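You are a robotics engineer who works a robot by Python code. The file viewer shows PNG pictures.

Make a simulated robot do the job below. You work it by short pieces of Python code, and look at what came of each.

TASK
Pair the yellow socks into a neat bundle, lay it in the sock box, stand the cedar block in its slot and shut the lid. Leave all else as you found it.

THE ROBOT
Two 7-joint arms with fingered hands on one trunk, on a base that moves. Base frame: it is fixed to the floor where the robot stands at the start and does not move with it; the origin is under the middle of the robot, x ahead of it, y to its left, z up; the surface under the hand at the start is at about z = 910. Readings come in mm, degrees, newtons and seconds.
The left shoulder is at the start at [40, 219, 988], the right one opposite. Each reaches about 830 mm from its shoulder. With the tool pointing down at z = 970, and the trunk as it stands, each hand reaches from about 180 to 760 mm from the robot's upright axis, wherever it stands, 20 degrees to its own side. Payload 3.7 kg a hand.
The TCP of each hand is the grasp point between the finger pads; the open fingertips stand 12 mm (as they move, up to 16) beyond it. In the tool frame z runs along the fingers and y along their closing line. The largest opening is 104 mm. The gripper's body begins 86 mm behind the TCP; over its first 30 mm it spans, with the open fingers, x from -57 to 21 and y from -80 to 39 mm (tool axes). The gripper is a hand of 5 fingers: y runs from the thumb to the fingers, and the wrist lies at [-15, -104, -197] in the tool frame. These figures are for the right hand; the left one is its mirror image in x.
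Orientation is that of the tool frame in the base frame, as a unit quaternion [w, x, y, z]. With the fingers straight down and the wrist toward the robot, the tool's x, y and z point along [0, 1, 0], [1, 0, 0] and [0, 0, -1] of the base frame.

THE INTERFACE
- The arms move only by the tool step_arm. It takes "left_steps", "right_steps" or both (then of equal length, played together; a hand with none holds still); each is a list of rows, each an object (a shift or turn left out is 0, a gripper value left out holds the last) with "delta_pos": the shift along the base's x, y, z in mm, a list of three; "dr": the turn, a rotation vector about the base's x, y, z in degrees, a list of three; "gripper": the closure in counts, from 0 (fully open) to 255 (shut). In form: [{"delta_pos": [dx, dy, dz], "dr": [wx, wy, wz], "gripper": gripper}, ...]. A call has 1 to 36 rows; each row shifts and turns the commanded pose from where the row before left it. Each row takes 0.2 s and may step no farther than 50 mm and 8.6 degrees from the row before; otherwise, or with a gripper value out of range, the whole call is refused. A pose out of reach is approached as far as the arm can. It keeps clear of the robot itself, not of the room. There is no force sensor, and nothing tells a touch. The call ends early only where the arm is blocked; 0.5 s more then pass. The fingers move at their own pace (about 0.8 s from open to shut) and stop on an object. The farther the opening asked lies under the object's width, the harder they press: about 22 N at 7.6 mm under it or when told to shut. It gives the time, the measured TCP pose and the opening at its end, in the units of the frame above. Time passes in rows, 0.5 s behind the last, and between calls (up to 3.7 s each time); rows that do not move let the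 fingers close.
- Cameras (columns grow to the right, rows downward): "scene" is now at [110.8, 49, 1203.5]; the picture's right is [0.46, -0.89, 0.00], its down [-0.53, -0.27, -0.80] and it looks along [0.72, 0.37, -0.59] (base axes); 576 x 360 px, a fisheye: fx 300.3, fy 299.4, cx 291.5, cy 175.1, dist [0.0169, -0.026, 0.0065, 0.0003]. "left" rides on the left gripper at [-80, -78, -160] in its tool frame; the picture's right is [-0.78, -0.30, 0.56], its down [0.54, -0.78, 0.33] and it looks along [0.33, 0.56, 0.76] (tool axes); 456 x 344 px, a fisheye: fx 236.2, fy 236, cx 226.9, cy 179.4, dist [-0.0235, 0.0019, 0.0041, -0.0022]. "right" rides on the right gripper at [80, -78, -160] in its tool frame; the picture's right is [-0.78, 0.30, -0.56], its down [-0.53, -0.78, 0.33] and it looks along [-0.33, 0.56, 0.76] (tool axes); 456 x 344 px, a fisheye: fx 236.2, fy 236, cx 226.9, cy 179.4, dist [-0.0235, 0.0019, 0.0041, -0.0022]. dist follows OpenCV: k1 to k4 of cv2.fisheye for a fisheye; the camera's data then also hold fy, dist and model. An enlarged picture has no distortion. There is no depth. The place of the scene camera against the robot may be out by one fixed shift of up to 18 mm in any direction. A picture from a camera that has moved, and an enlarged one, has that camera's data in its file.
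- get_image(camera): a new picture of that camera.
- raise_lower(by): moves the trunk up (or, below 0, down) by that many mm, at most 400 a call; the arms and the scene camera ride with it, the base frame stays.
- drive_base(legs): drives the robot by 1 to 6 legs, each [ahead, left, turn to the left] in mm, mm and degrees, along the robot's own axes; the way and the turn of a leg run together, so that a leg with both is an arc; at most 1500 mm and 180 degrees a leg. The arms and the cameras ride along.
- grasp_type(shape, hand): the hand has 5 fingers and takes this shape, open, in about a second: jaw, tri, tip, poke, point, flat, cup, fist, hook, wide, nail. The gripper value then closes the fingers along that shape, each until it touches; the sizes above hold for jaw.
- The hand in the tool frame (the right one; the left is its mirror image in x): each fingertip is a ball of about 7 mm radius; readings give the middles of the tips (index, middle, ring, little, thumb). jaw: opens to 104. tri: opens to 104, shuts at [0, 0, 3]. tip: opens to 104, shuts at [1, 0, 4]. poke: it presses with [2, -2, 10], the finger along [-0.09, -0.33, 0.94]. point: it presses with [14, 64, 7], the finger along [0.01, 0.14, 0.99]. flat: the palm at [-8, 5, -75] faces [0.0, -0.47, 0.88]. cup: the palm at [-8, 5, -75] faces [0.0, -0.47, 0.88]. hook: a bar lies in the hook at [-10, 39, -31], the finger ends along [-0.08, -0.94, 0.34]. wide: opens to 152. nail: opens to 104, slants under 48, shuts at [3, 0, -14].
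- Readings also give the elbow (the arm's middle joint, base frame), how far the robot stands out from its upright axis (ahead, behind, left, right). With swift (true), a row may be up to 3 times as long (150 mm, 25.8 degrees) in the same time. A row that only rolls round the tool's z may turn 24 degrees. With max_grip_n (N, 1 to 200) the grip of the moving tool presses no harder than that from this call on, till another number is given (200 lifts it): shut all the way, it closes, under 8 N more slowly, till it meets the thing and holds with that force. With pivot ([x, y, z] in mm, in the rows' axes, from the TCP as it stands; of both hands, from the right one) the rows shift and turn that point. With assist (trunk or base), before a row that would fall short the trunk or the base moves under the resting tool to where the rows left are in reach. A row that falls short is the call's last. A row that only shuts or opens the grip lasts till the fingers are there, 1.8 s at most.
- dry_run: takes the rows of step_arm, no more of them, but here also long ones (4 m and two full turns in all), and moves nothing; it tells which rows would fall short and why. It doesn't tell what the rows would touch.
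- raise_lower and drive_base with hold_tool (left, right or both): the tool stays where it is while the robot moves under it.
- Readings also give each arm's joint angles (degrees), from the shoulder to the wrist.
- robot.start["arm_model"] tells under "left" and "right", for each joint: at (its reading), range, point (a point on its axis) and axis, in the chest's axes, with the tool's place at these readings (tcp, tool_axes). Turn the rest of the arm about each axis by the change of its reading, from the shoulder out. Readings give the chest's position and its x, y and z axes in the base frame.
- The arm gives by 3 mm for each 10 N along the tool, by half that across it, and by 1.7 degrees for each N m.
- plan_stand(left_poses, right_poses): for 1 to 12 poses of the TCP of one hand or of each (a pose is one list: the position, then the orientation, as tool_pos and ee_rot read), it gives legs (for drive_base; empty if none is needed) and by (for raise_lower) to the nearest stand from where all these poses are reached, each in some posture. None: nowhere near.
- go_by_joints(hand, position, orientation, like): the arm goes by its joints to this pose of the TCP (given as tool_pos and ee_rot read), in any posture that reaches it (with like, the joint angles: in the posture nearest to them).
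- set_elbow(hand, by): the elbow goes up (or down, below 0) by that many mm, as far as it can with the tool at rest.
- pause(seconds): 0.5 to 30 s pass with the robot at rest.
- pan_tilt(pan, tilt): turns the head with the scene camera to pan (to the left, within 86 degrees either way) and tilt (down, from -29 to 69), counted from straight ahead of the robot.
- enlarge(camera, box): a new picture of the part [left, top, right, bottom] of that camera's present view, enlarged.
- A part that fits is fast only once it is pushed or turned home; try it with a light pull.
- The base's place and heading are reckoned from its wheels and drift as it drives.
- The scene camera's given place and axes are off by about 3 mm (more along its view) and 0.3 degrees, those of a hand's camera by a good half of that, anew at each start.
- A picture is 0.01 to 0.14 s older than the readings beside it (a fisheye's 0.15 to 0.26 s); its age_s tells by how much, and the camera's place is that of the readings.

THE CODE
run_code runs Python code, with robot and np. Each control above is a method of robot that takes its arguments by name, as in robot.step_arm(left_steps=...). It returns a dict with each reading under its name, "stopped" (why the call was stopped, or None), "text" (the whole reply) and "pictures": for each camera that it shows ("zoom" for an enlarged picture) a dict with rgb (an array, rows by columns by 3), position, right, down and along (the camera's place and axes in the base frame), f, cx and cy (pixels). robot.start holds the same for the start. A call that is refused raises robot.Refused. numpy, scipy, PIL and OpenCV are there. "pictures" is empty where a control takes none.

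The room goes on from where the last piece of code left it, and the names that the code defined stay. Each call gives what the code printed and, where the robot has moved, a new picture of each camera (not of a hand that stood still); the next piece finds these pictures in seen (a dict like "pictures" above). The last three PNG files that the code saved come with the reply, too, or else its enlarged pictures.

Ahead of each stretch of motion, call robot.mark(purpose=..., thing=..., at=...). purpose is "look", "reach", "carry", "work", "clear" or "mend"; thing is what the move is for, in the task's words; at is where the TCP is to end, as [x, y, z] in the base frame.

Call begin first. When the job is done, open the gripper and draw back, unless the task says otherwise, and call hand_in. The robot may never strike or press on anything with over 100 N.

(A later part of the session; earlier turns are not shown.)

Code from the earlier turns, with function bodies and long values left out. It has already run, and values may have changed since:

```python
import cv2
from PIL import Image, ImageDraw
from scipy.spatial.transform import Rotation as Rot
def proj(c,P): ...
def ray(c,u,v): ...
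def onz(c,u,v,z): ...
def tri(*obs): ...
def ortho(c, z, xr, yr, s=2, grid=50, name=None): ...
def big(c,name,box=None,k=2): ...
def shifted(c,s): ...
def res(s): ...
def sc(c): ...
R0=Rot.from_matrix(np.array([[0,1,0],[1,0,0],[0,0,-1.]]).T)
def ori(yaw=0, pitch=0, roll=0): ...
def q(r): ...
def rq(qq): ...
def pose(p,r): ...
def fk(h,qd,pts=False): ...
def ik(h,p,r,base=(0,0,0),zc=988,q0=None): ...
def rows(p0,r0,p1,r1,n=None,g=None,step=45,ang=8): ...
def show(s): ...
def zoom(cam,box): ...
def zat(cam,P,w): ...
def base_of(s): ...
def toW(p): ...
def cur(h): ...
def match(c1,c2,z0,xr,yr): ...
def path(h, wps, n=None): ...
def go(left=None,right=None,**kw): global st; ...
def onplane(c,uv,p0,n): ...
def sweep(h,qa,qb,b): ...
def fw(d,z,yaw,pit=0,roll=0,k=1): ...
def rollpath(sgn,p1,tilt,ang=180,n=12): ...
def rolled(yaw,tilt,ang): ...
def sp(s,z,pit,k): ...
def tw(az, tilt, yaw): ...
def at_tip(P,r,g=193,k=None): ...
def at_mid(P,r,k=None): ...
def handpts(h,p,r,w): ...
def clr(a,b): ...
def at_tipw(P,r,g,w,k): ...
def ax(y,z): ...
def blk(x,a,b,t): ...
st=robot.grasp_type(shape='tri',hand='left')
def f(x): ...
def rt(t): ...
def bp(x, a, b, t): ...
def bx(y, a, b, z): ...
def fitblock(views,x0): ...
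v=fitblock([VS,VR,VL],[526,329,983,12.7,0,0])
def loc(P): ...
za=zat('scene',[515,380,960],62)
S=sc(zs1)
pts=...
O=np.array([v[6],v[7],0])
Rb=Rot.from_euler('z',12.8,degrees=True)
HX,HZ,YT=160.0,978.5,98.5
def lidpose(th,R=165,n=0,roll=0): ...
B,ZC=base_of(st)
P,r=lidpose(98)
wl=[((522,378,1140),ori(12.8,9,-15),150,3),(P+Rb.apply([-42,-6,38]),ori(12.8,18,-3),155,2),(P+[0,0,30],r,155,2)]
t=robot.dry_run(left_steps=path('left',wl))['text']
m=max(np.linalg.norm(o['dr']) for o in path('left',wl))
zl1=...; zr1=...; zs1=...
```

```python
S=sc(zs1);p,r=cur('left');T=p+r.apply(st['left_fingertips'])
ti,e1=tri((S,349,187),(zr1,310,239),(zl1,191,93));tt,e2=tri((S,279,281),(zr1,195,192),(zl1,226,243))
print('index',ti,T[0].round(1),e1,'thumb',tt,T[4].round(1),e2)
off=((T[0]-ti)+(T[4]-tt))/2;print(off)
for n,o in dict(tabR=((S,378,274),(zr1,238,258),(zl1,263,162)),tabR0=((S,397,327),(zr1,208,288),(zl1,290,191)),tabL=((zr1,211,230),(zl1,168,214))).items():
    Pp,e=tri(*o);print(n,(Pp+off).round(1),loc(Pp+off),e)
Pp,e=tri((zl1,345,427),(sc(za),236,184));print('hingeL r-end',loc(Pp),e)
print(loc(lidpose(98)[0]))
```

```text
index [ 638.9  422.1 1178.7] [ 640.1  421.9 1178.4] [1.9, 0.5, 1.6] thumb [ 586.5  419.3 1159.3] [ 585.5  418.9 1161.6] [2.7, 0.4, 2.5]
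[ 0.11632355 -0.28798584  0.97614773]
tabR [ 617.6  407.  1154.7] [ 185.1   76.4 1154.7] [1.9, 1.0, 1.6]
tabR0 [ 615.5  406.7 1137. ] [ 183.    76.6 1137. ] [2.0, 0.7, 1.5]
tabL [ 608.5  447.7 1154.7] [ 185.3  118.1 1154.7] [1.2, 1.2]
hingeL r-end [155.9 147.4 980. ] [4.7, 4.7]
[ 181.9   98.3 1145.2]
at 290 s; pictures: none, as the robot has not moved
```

```python
YT=97.3
def Rf(th): return 162+3.5*np.clip((60-th)/45,0,1)
wl=[(*lidpose(99,162),155,3),(*lidpose(98.3,162),215,1),(*lidpose(97,162),224,1)]+[(*lidpose(th,Rf(th)),224,1) for th in (93,87,80,73,66,60)]
robot.mark(purpose='work',thing='shut the lid of the sock box',at=lidpose(0,165.5)[0].round().tolist())
go(left=wl);print(st['left_fingertips'])
p,r=cur('left')
zs1=zat('scene',[520,410,1050],85);big(zs1,'b.png',None,1.5)
zr1=zat('right',p,28);big(zr1,'c.png',None,2)
```

```text
stopped None t 293.1
left [507.2, 404.8, 1122.6] yaw,-pitch,roll [ 13.1 -36.4   0.3] w 8.8 [132.0, 69.9, -110.7, 115.8, 52.7, -51.7, 60.2]
[[-7.2, 10.1, 4.2], [8.2, 9.8, 2.8], [24.4, -5.2, -62.9], [37.2, -5.8, -69.0], [-0.2, -9.7, 1.8]]
at 293 s; pictures: scene, left, b.png, c.png
```

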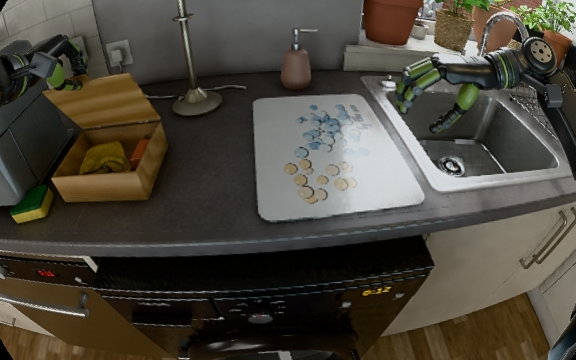

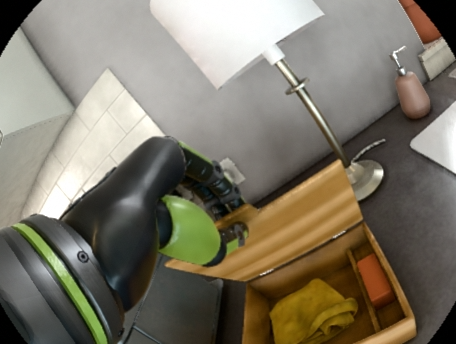

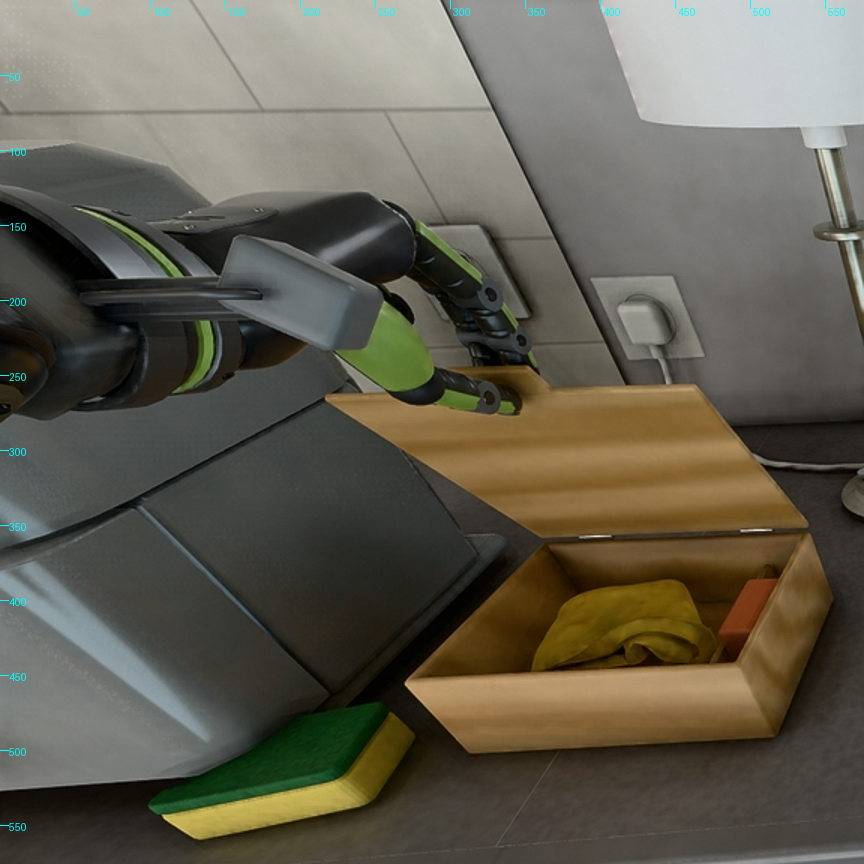

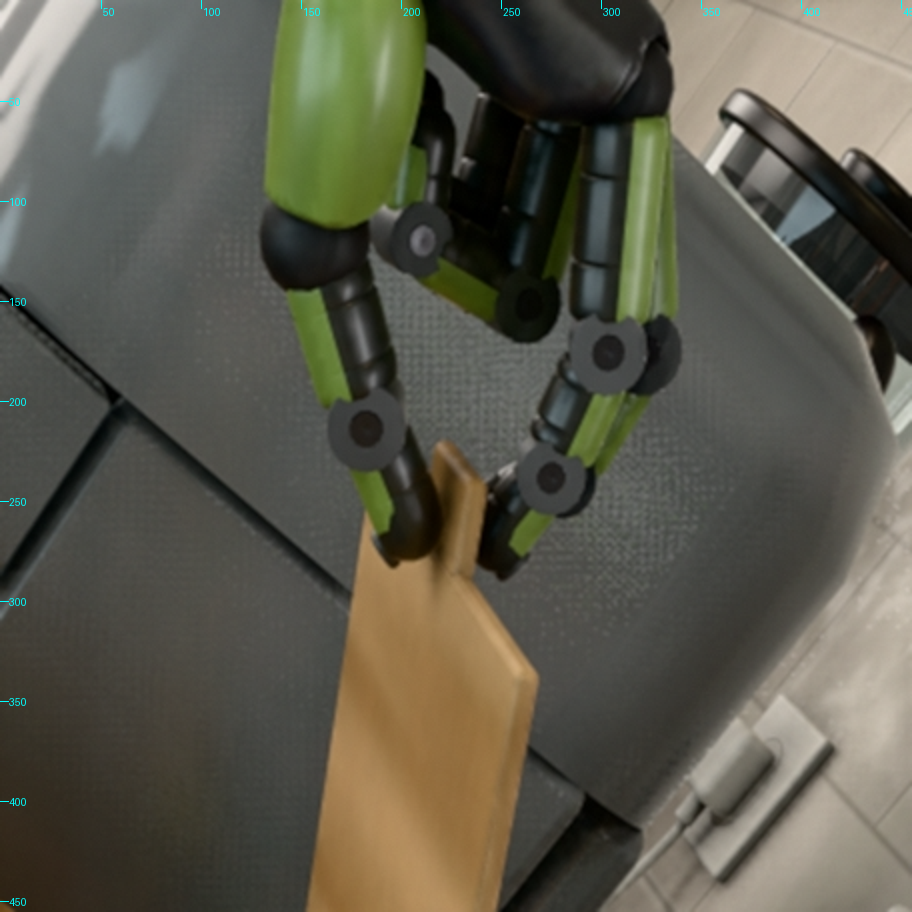

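```python
wl=[(*lidpose(th,Rf(th)),208,1) for th in (55,49,42,35,28,21,15,10)]
go(left=wl);print(st['left_fingertips'],st['left_elbow'])
p,r=cur('left')
zs1=zat('scene',[470,400,990],70);big(zs1,'b.png',None,1.5)
zr1=zat('right',p+[20,0,-10],24);big(zr1,'c.png',None,2)
zl1=zat('left',p+[10,0,-10],60);big(zl1,'a.png',None,2)
```

```text
stopped None t 295.2
left [424.9, 384.5, 1008.2] yaw,-pitch,roll [ 12.4 -57.8  -0.2] w 20.8 [108.4, 91.9, -122.0, 141.6, -24.5, -50.1, 104.7]
[[-9.2, 16.0, 4.1], [9.8, 16.1, 2.9], [24.6, -7.6, -54.9], [36.0, -8.2, -61.7], [0.5, -18.2, 3.2]] [-40.3, 505.7, 1069.2]
at 295 s; pictures: scene, left, b.png, c.png, a.png
```

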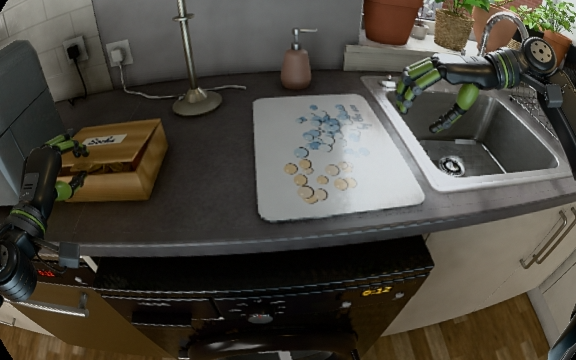

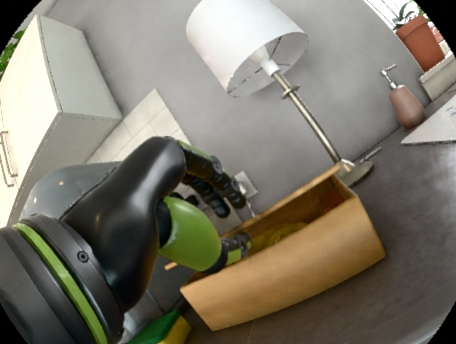

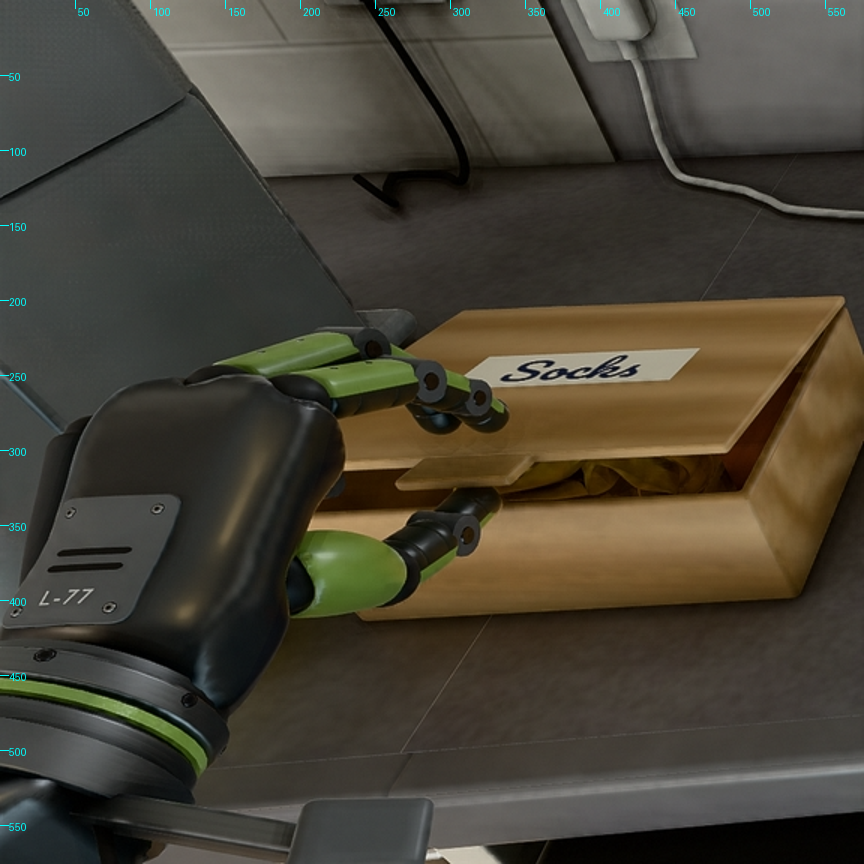

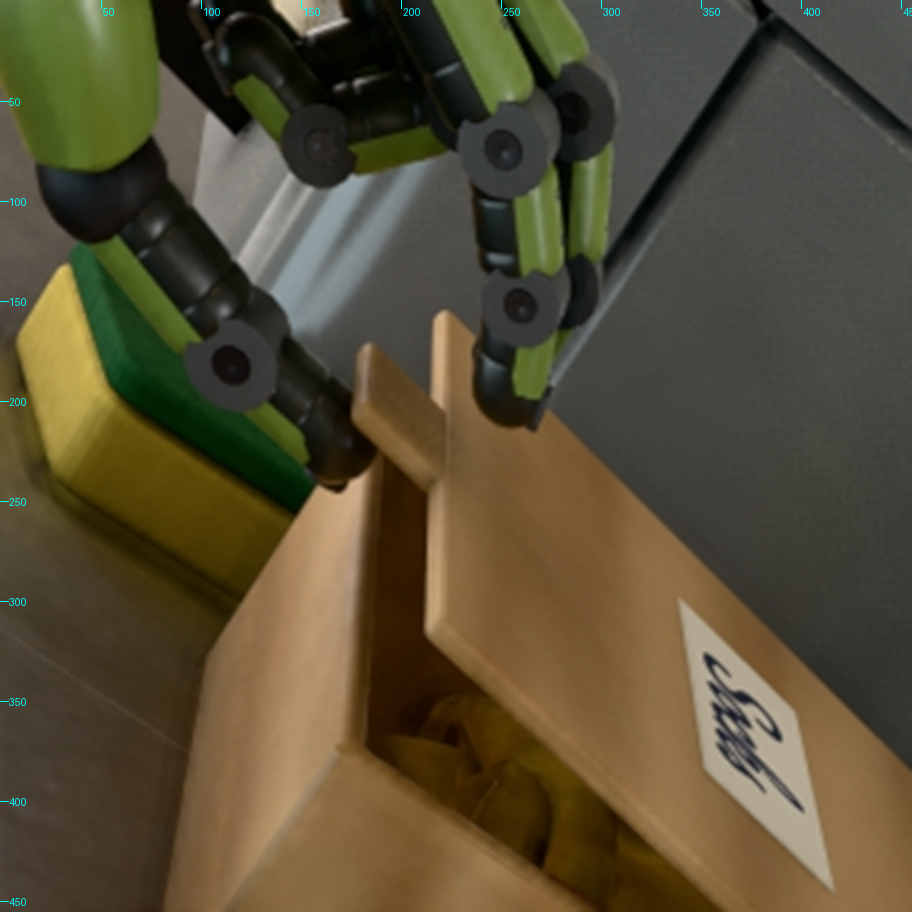

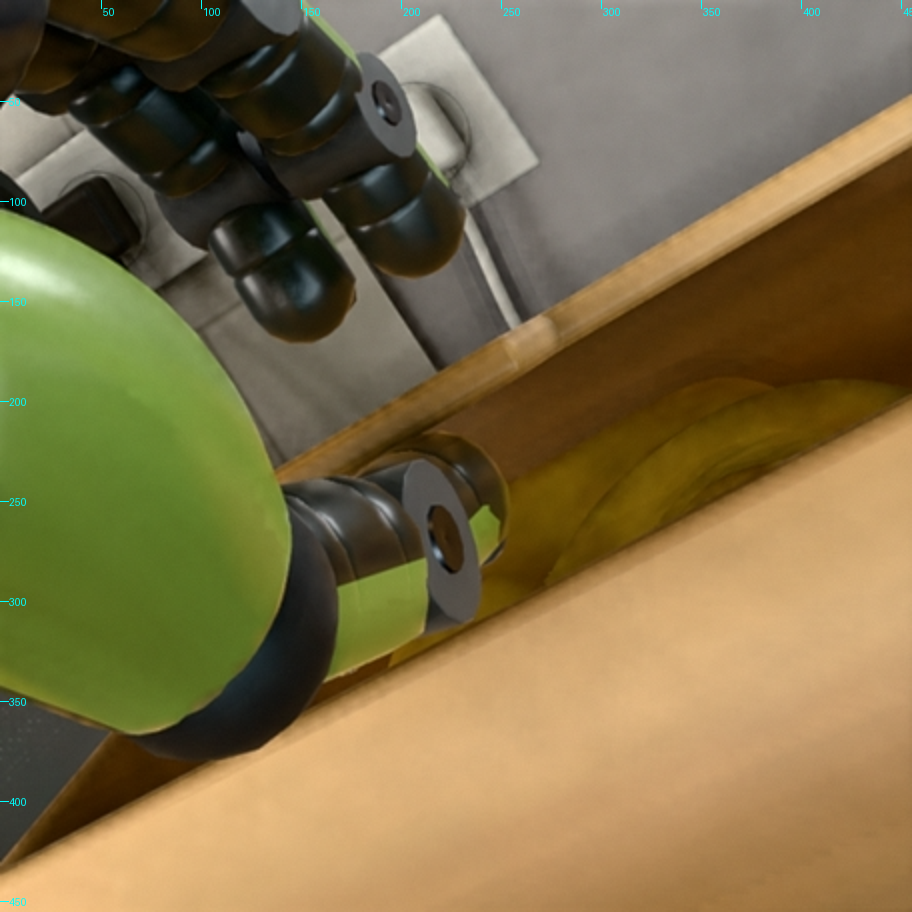

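```python
p,r=cur('left')
def bq(a,b,z): return O+Rb.apply([a,b,z])
wl=[(bq(-8.5,97.3,993),ori(12.8,58),208,2),(bq(-9,97.3,981),ori(12.8,58),208,3)]
wl2=[(bq(-24,99,981),ori(12.8,52),180,2),(bq(-32,95,1030),ori(10,38),150,3),(bq(-40,30,1090),ori(0,20),0,4)]
t=robot.dry_run(left_steps=path('left',wl+wl2))['text'];print(t)
robot.mark(purpose='work',thing='shut the lid of the sock box',at=wl[-1][0].round().tolist())
go(left=wl)
p,r=cur('left')
zs1=zat('scene',[470,400,990],70);big(zs1,'b.png',None,1.5)
zr1=zat('right',p+[20,0,-10],24);big(zr1,'c.png',None,2)
```

```text
every row is in reach
left fingertips at the last pose, as now bent (base frame): [[426.0, 303.0, 1092.0], [425.0, 321.0, 1093.0], [384.0, 337.0, 1140.0], [381.0, 348.0, 1146.0], [394.0, 312.0, 1081.0]]
stopped None t 296.7
left [425.8, 383.5, 981.3] yaw,-pitch,roll [ 12.7 -57.8   0.1] w 19.3 [104.2, 90.1, -125.0, 140.5, -32.7, -53.3, 110.3]
at 297 s; pictures: scene, left, b.png, c.png
```

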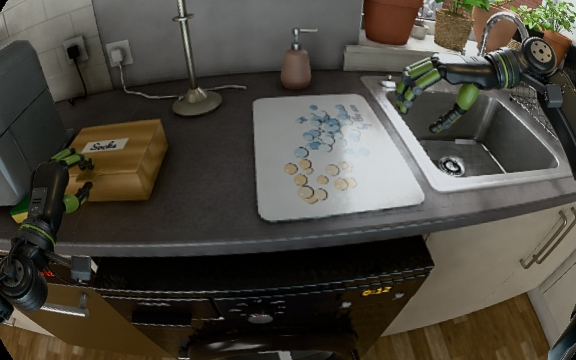

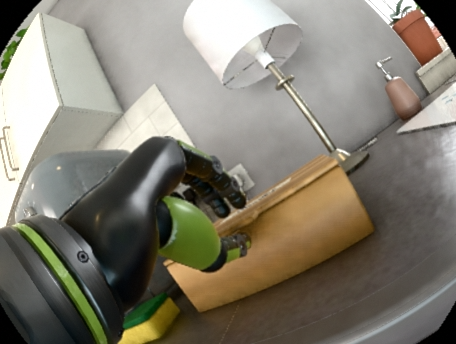

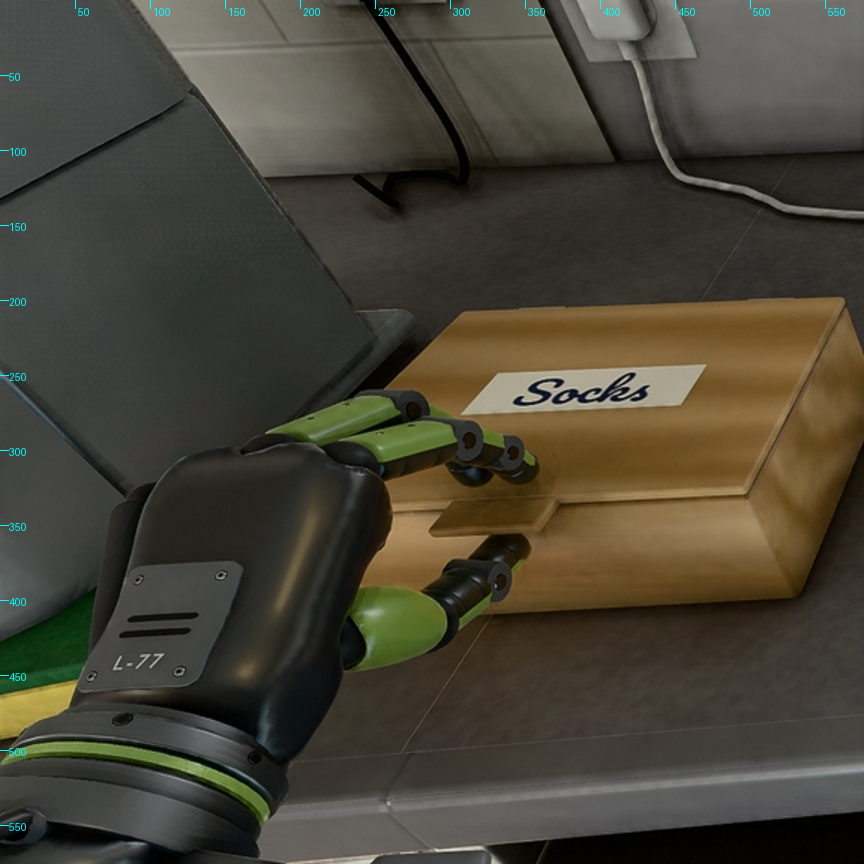

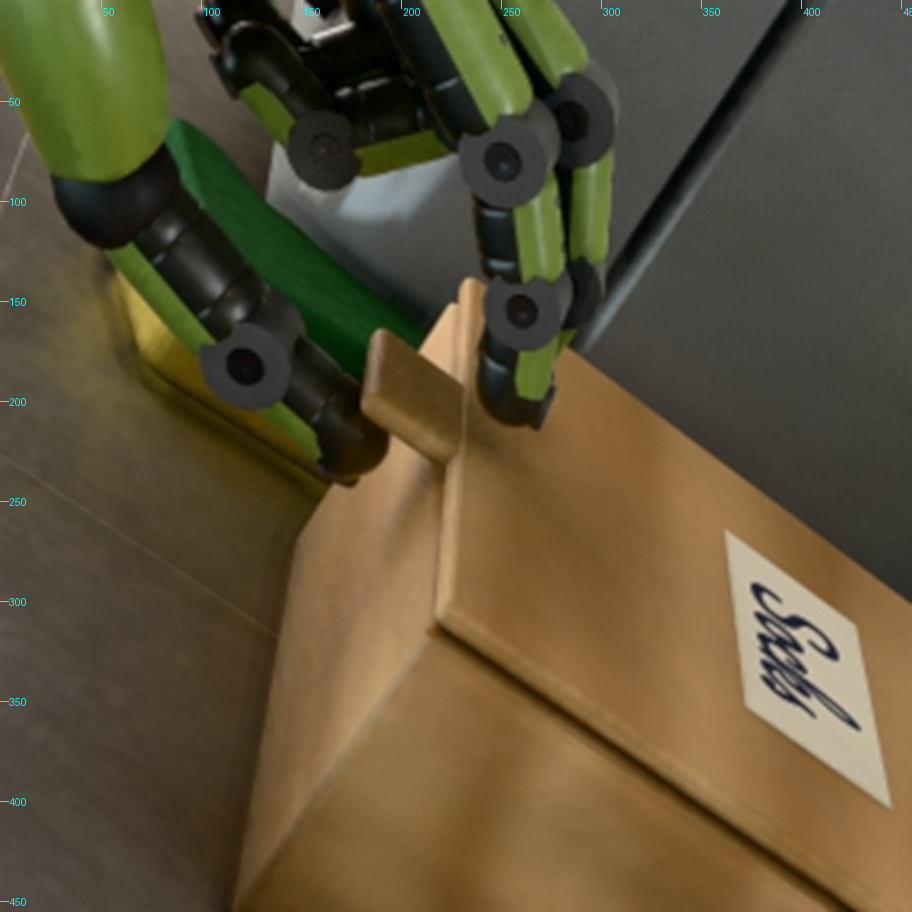

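```python
wl2=[(bq(-25,99,981),ori(12.8,52),180,2),(bq(-34,95,1030),ori(10,38),150,3),(bq(-45,30,1100),ori(0,20),0,4)]
pR,rR=cur('right')
robot.mark(purpose='clear',thing='sock box',at=wl2[-1][0].round().tolist())
go(left=wl2,right=[(pR,rR,0,9)],max_grip_n=200)
zs1=zat('scene',[510,400,955],65);big(zs1,'a.png',None,2)
zr1=zat('right',[510,340,965],28);big(zr1,'b.png',None,2)
ps=robot.get_image(camera='scene')['pictures']['scene']
p0=robot.start['pictures']['scene']
Image.fromarray(np.vstack([cv2.resize(p0['rgb'],None,fx=1.6,fy=1.6),cv2.resize(ps['rgb'],None,fx=1.6,fy=1.6)])).save('c.png')
```

```text
stopped None t 298.5
left [406.1, 385.0, 980.5] yaw,-pitch,roll [ 12.6 -52.3   0.4] w 42.7 [105.6, 95.4, -121.2, 143.9, -19.7, -48.7, 99.8]
right [560.7, -149.4, 1051.8] yaw,-pitch,roll [ 92.3 -27.7  -0.1] w 98.7 [71.2, 63.3, -43.8, 88.1, 131.8, -78.1, -50.4]
left hand out of reach, approached as far as the arm can: row 3 (row 3: joint 4 at its end (1 is at the shoulder); short by 17.0 mm and 5.0 degrees)
at 299 s; pictures: scene, right, left, a.png, b.png, c.png
```

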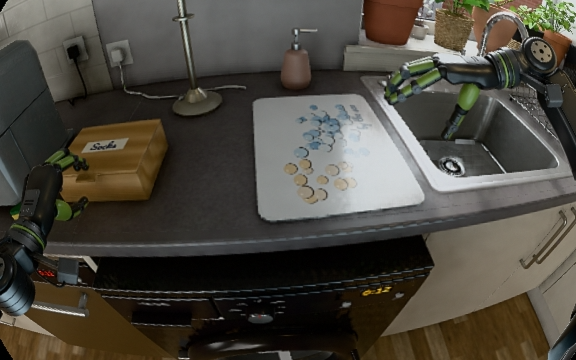

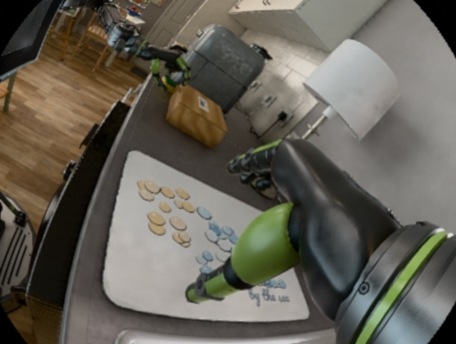

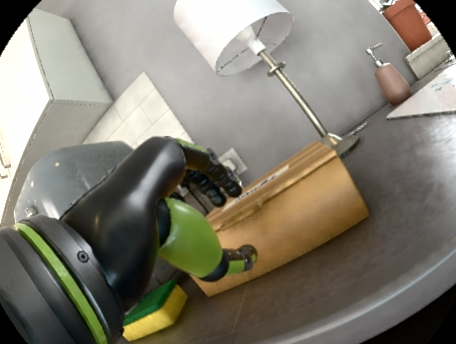

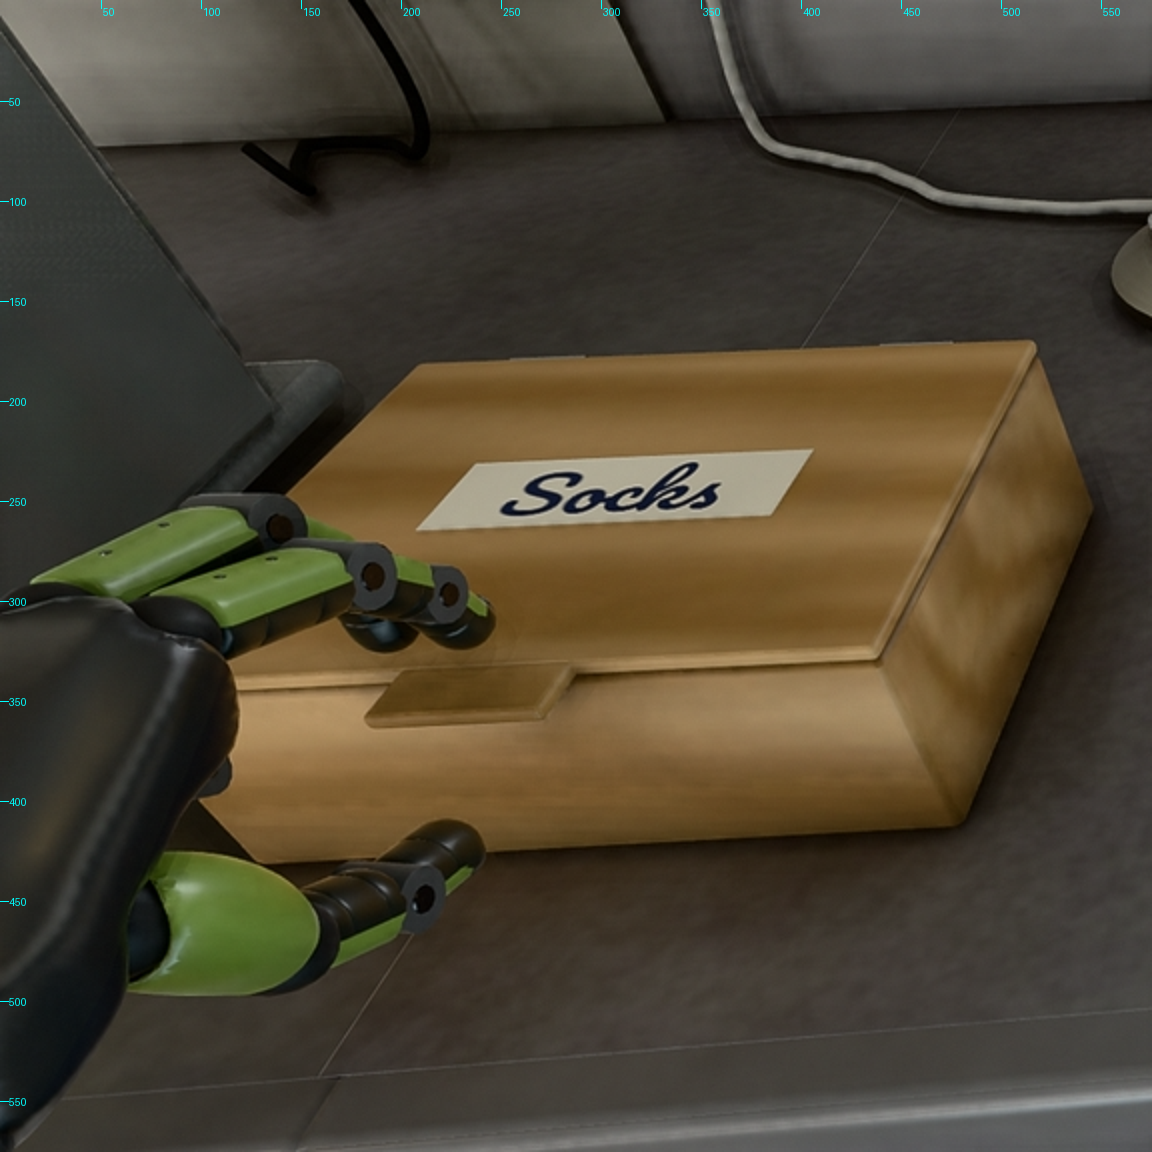

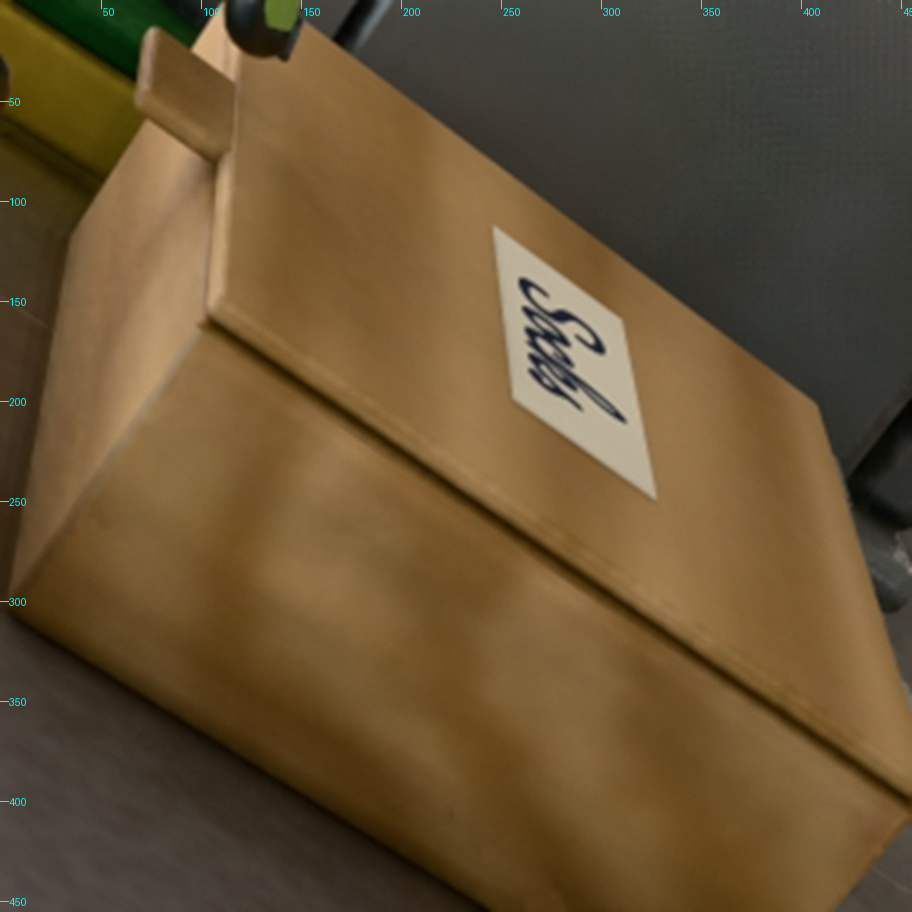

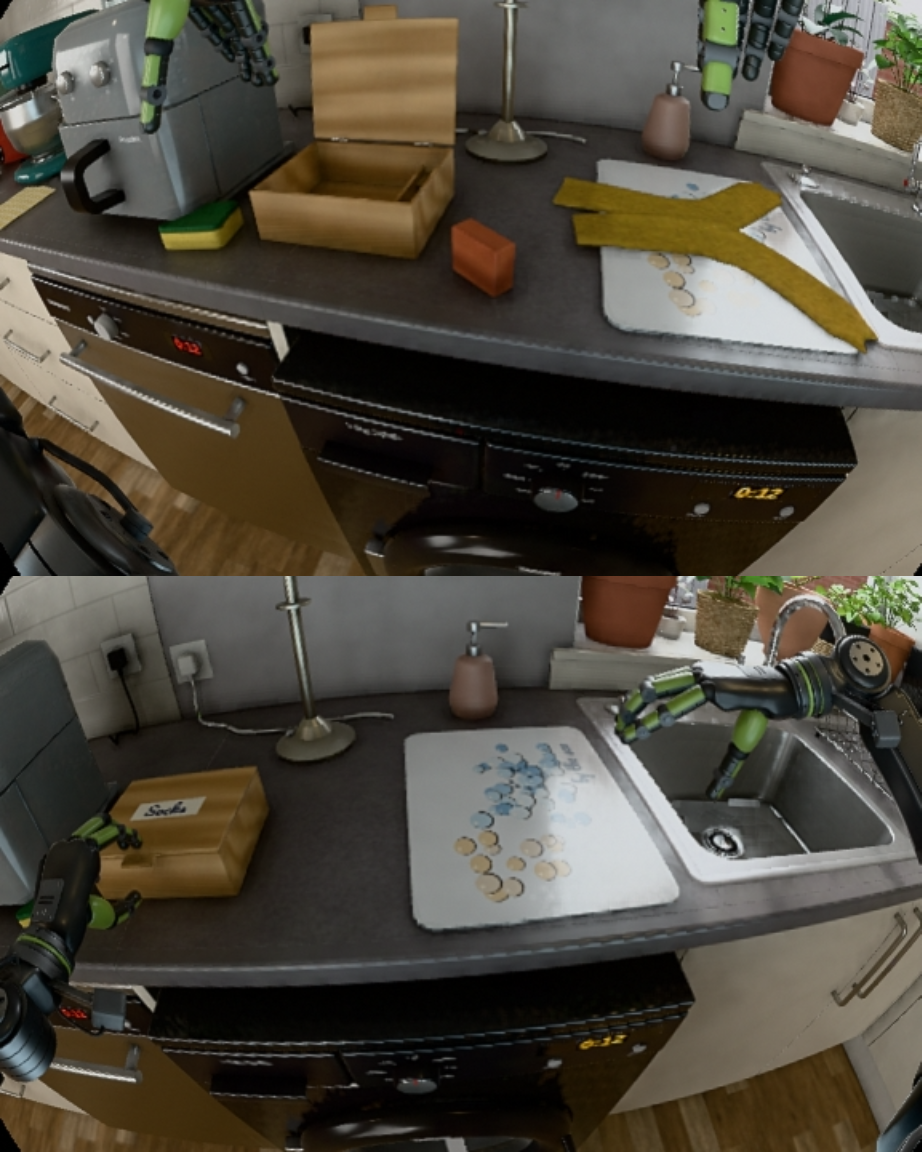

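```python
wl=[(bq(-23,105,998),ori(12.8,42),150,2),(bq(-22,105,1050),ori(10,26),120,3),(bq(-35,20,1130),ori(0,5),0,4)]
t=robot.dry_run(left_steps=path('left',wl))['text'];print(t)
q0=st['left_joint angles']
for w in wl:
    q0,e=ik('left',w[0],w[1],B,ZC,q0);print(q0,e)
if 'every row' in t:
    robot.mark(purpose='clear',thing='sock box',at=wl[-1][0].round().tolist())
    go(left=wl)
    zs1=zat('scene',[510,400,955],70);big(zs1,'a.png',None,2)
    # start versus now: box, board, sponge on the counter plane
    ps=robot.get_image(camera='scene')['pictures']['scene']
    i0=ortho(sc(p0),913,(330,930),(-250,680),1);i1=ortho(sc(ps),913,(330,930),(-250,680),1)
    Image.fromarray(np.vstack([i0,i1])).save('b.png')
```

```text
every row is in reach
left fingertips at the last pose, as now bent (base frame): [[445.0, 293.0, 1129.0], [445.0, 311.0, 1129.0], [405.0, 328.0, 1184.0], [404.0, 339.0, 1191.0], [388.0, 302.0, 1125.0]]
[ 111.   94. -112.  142.   15.  -47.   78.] 1.1
[ 124.   86. -101.  132.   62.  -59.   50.] 0.0
[132.  61. -93. 111.  96. -80.  39.] 0.0
stopped None t 300.8
left [417.2, 299.6, 1128.5] yaw,-pitch,roll [ 0.1 -4.8 -0.1] w 103.8 [129.1, 60.3, -89.0, 111.4, 95.1, -82.3, 40.0]
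at 301 s; pictures: scene, left, a.png, b.png
```

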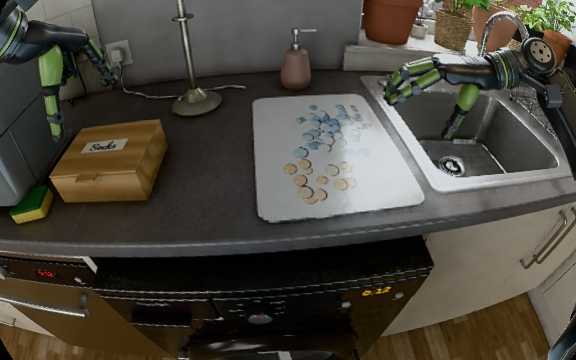

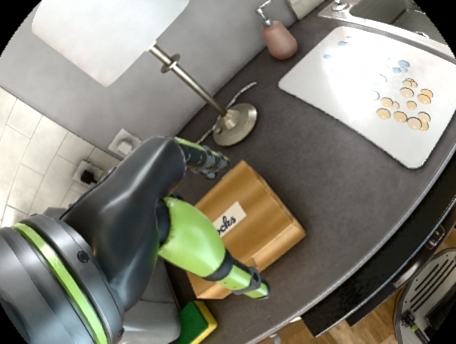

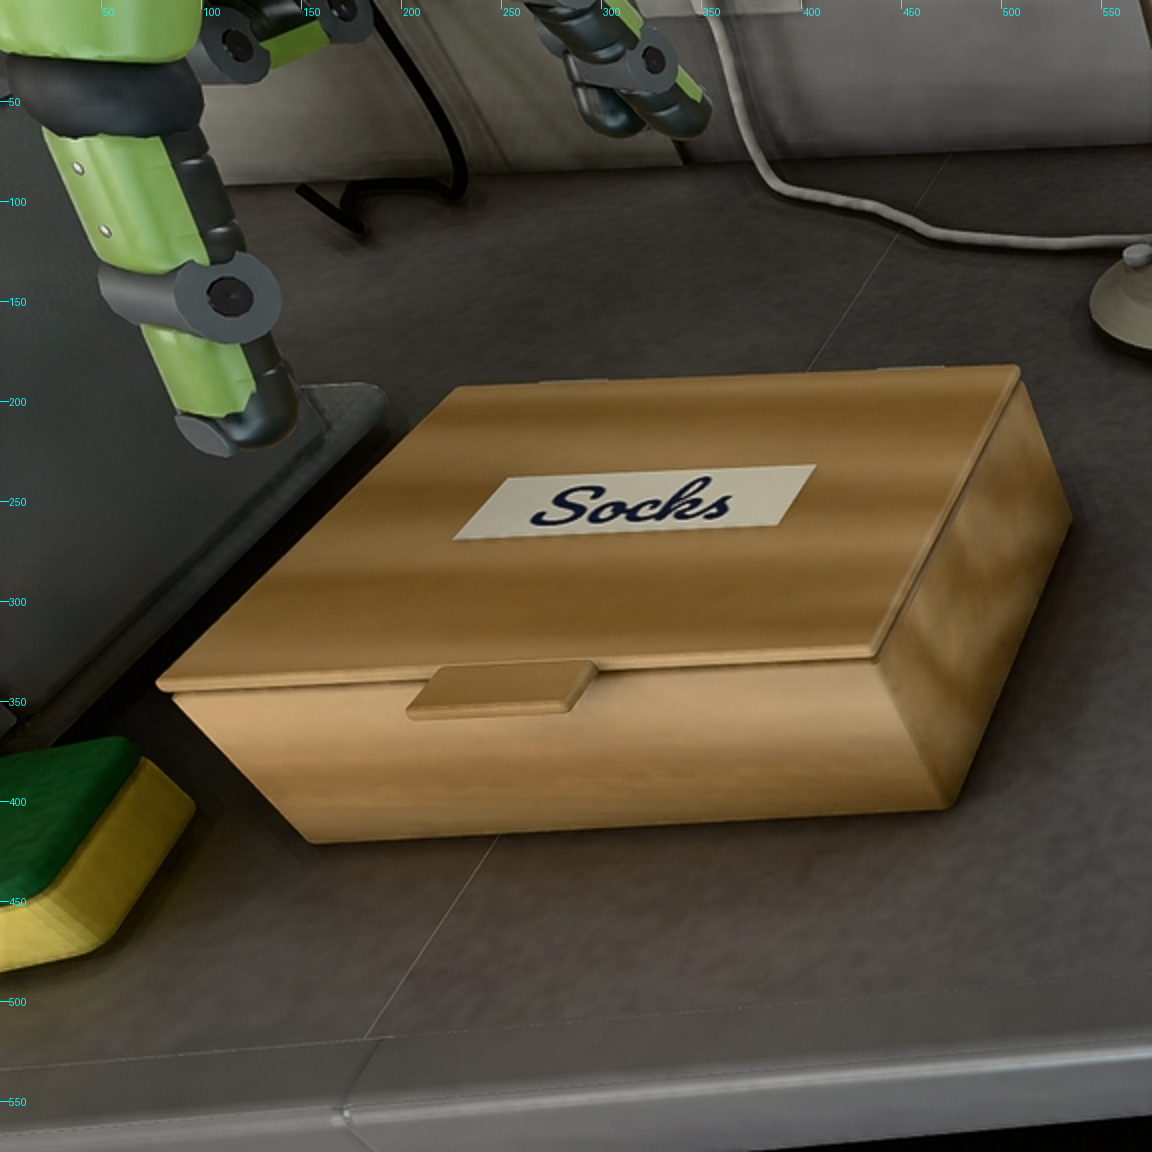

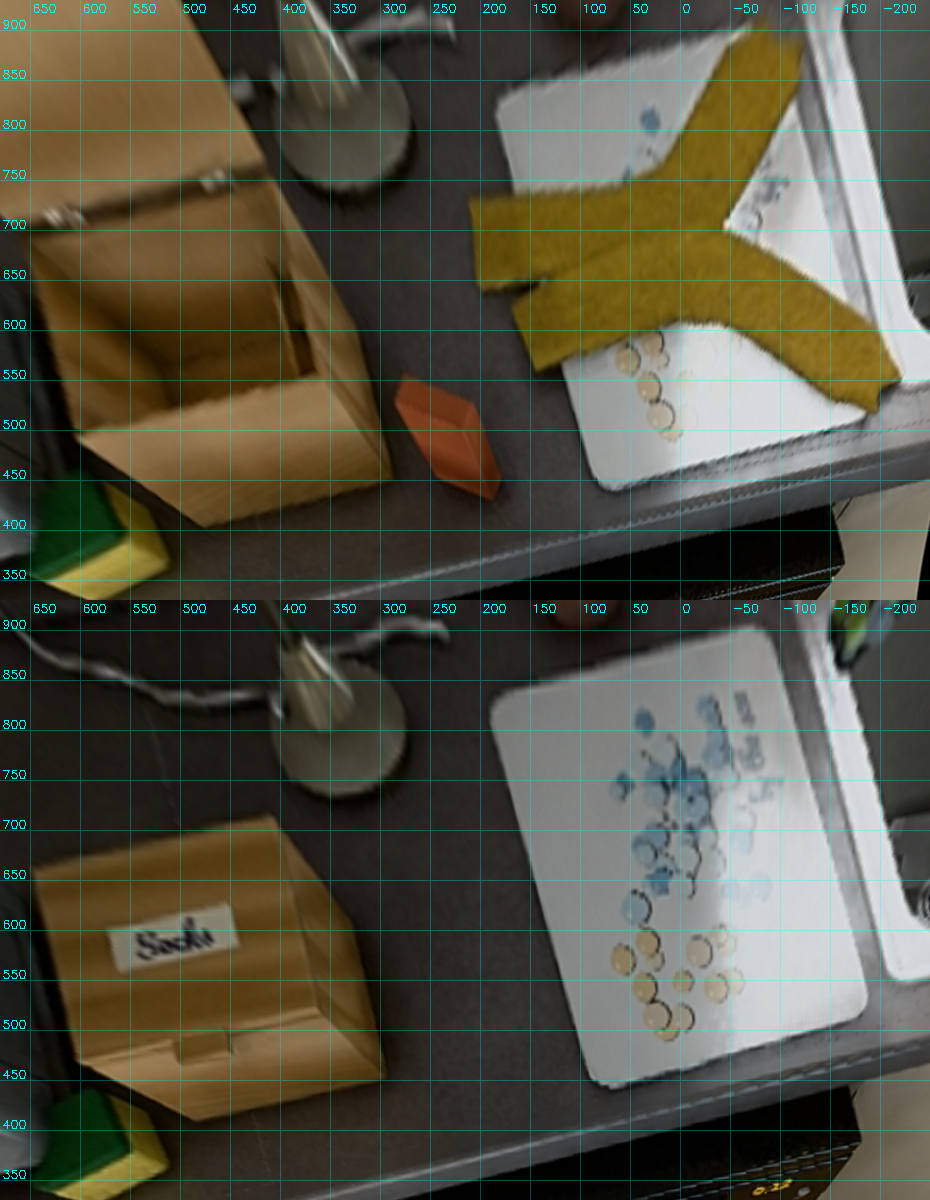

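Request:
hand_in()

```text
Handed in.
```

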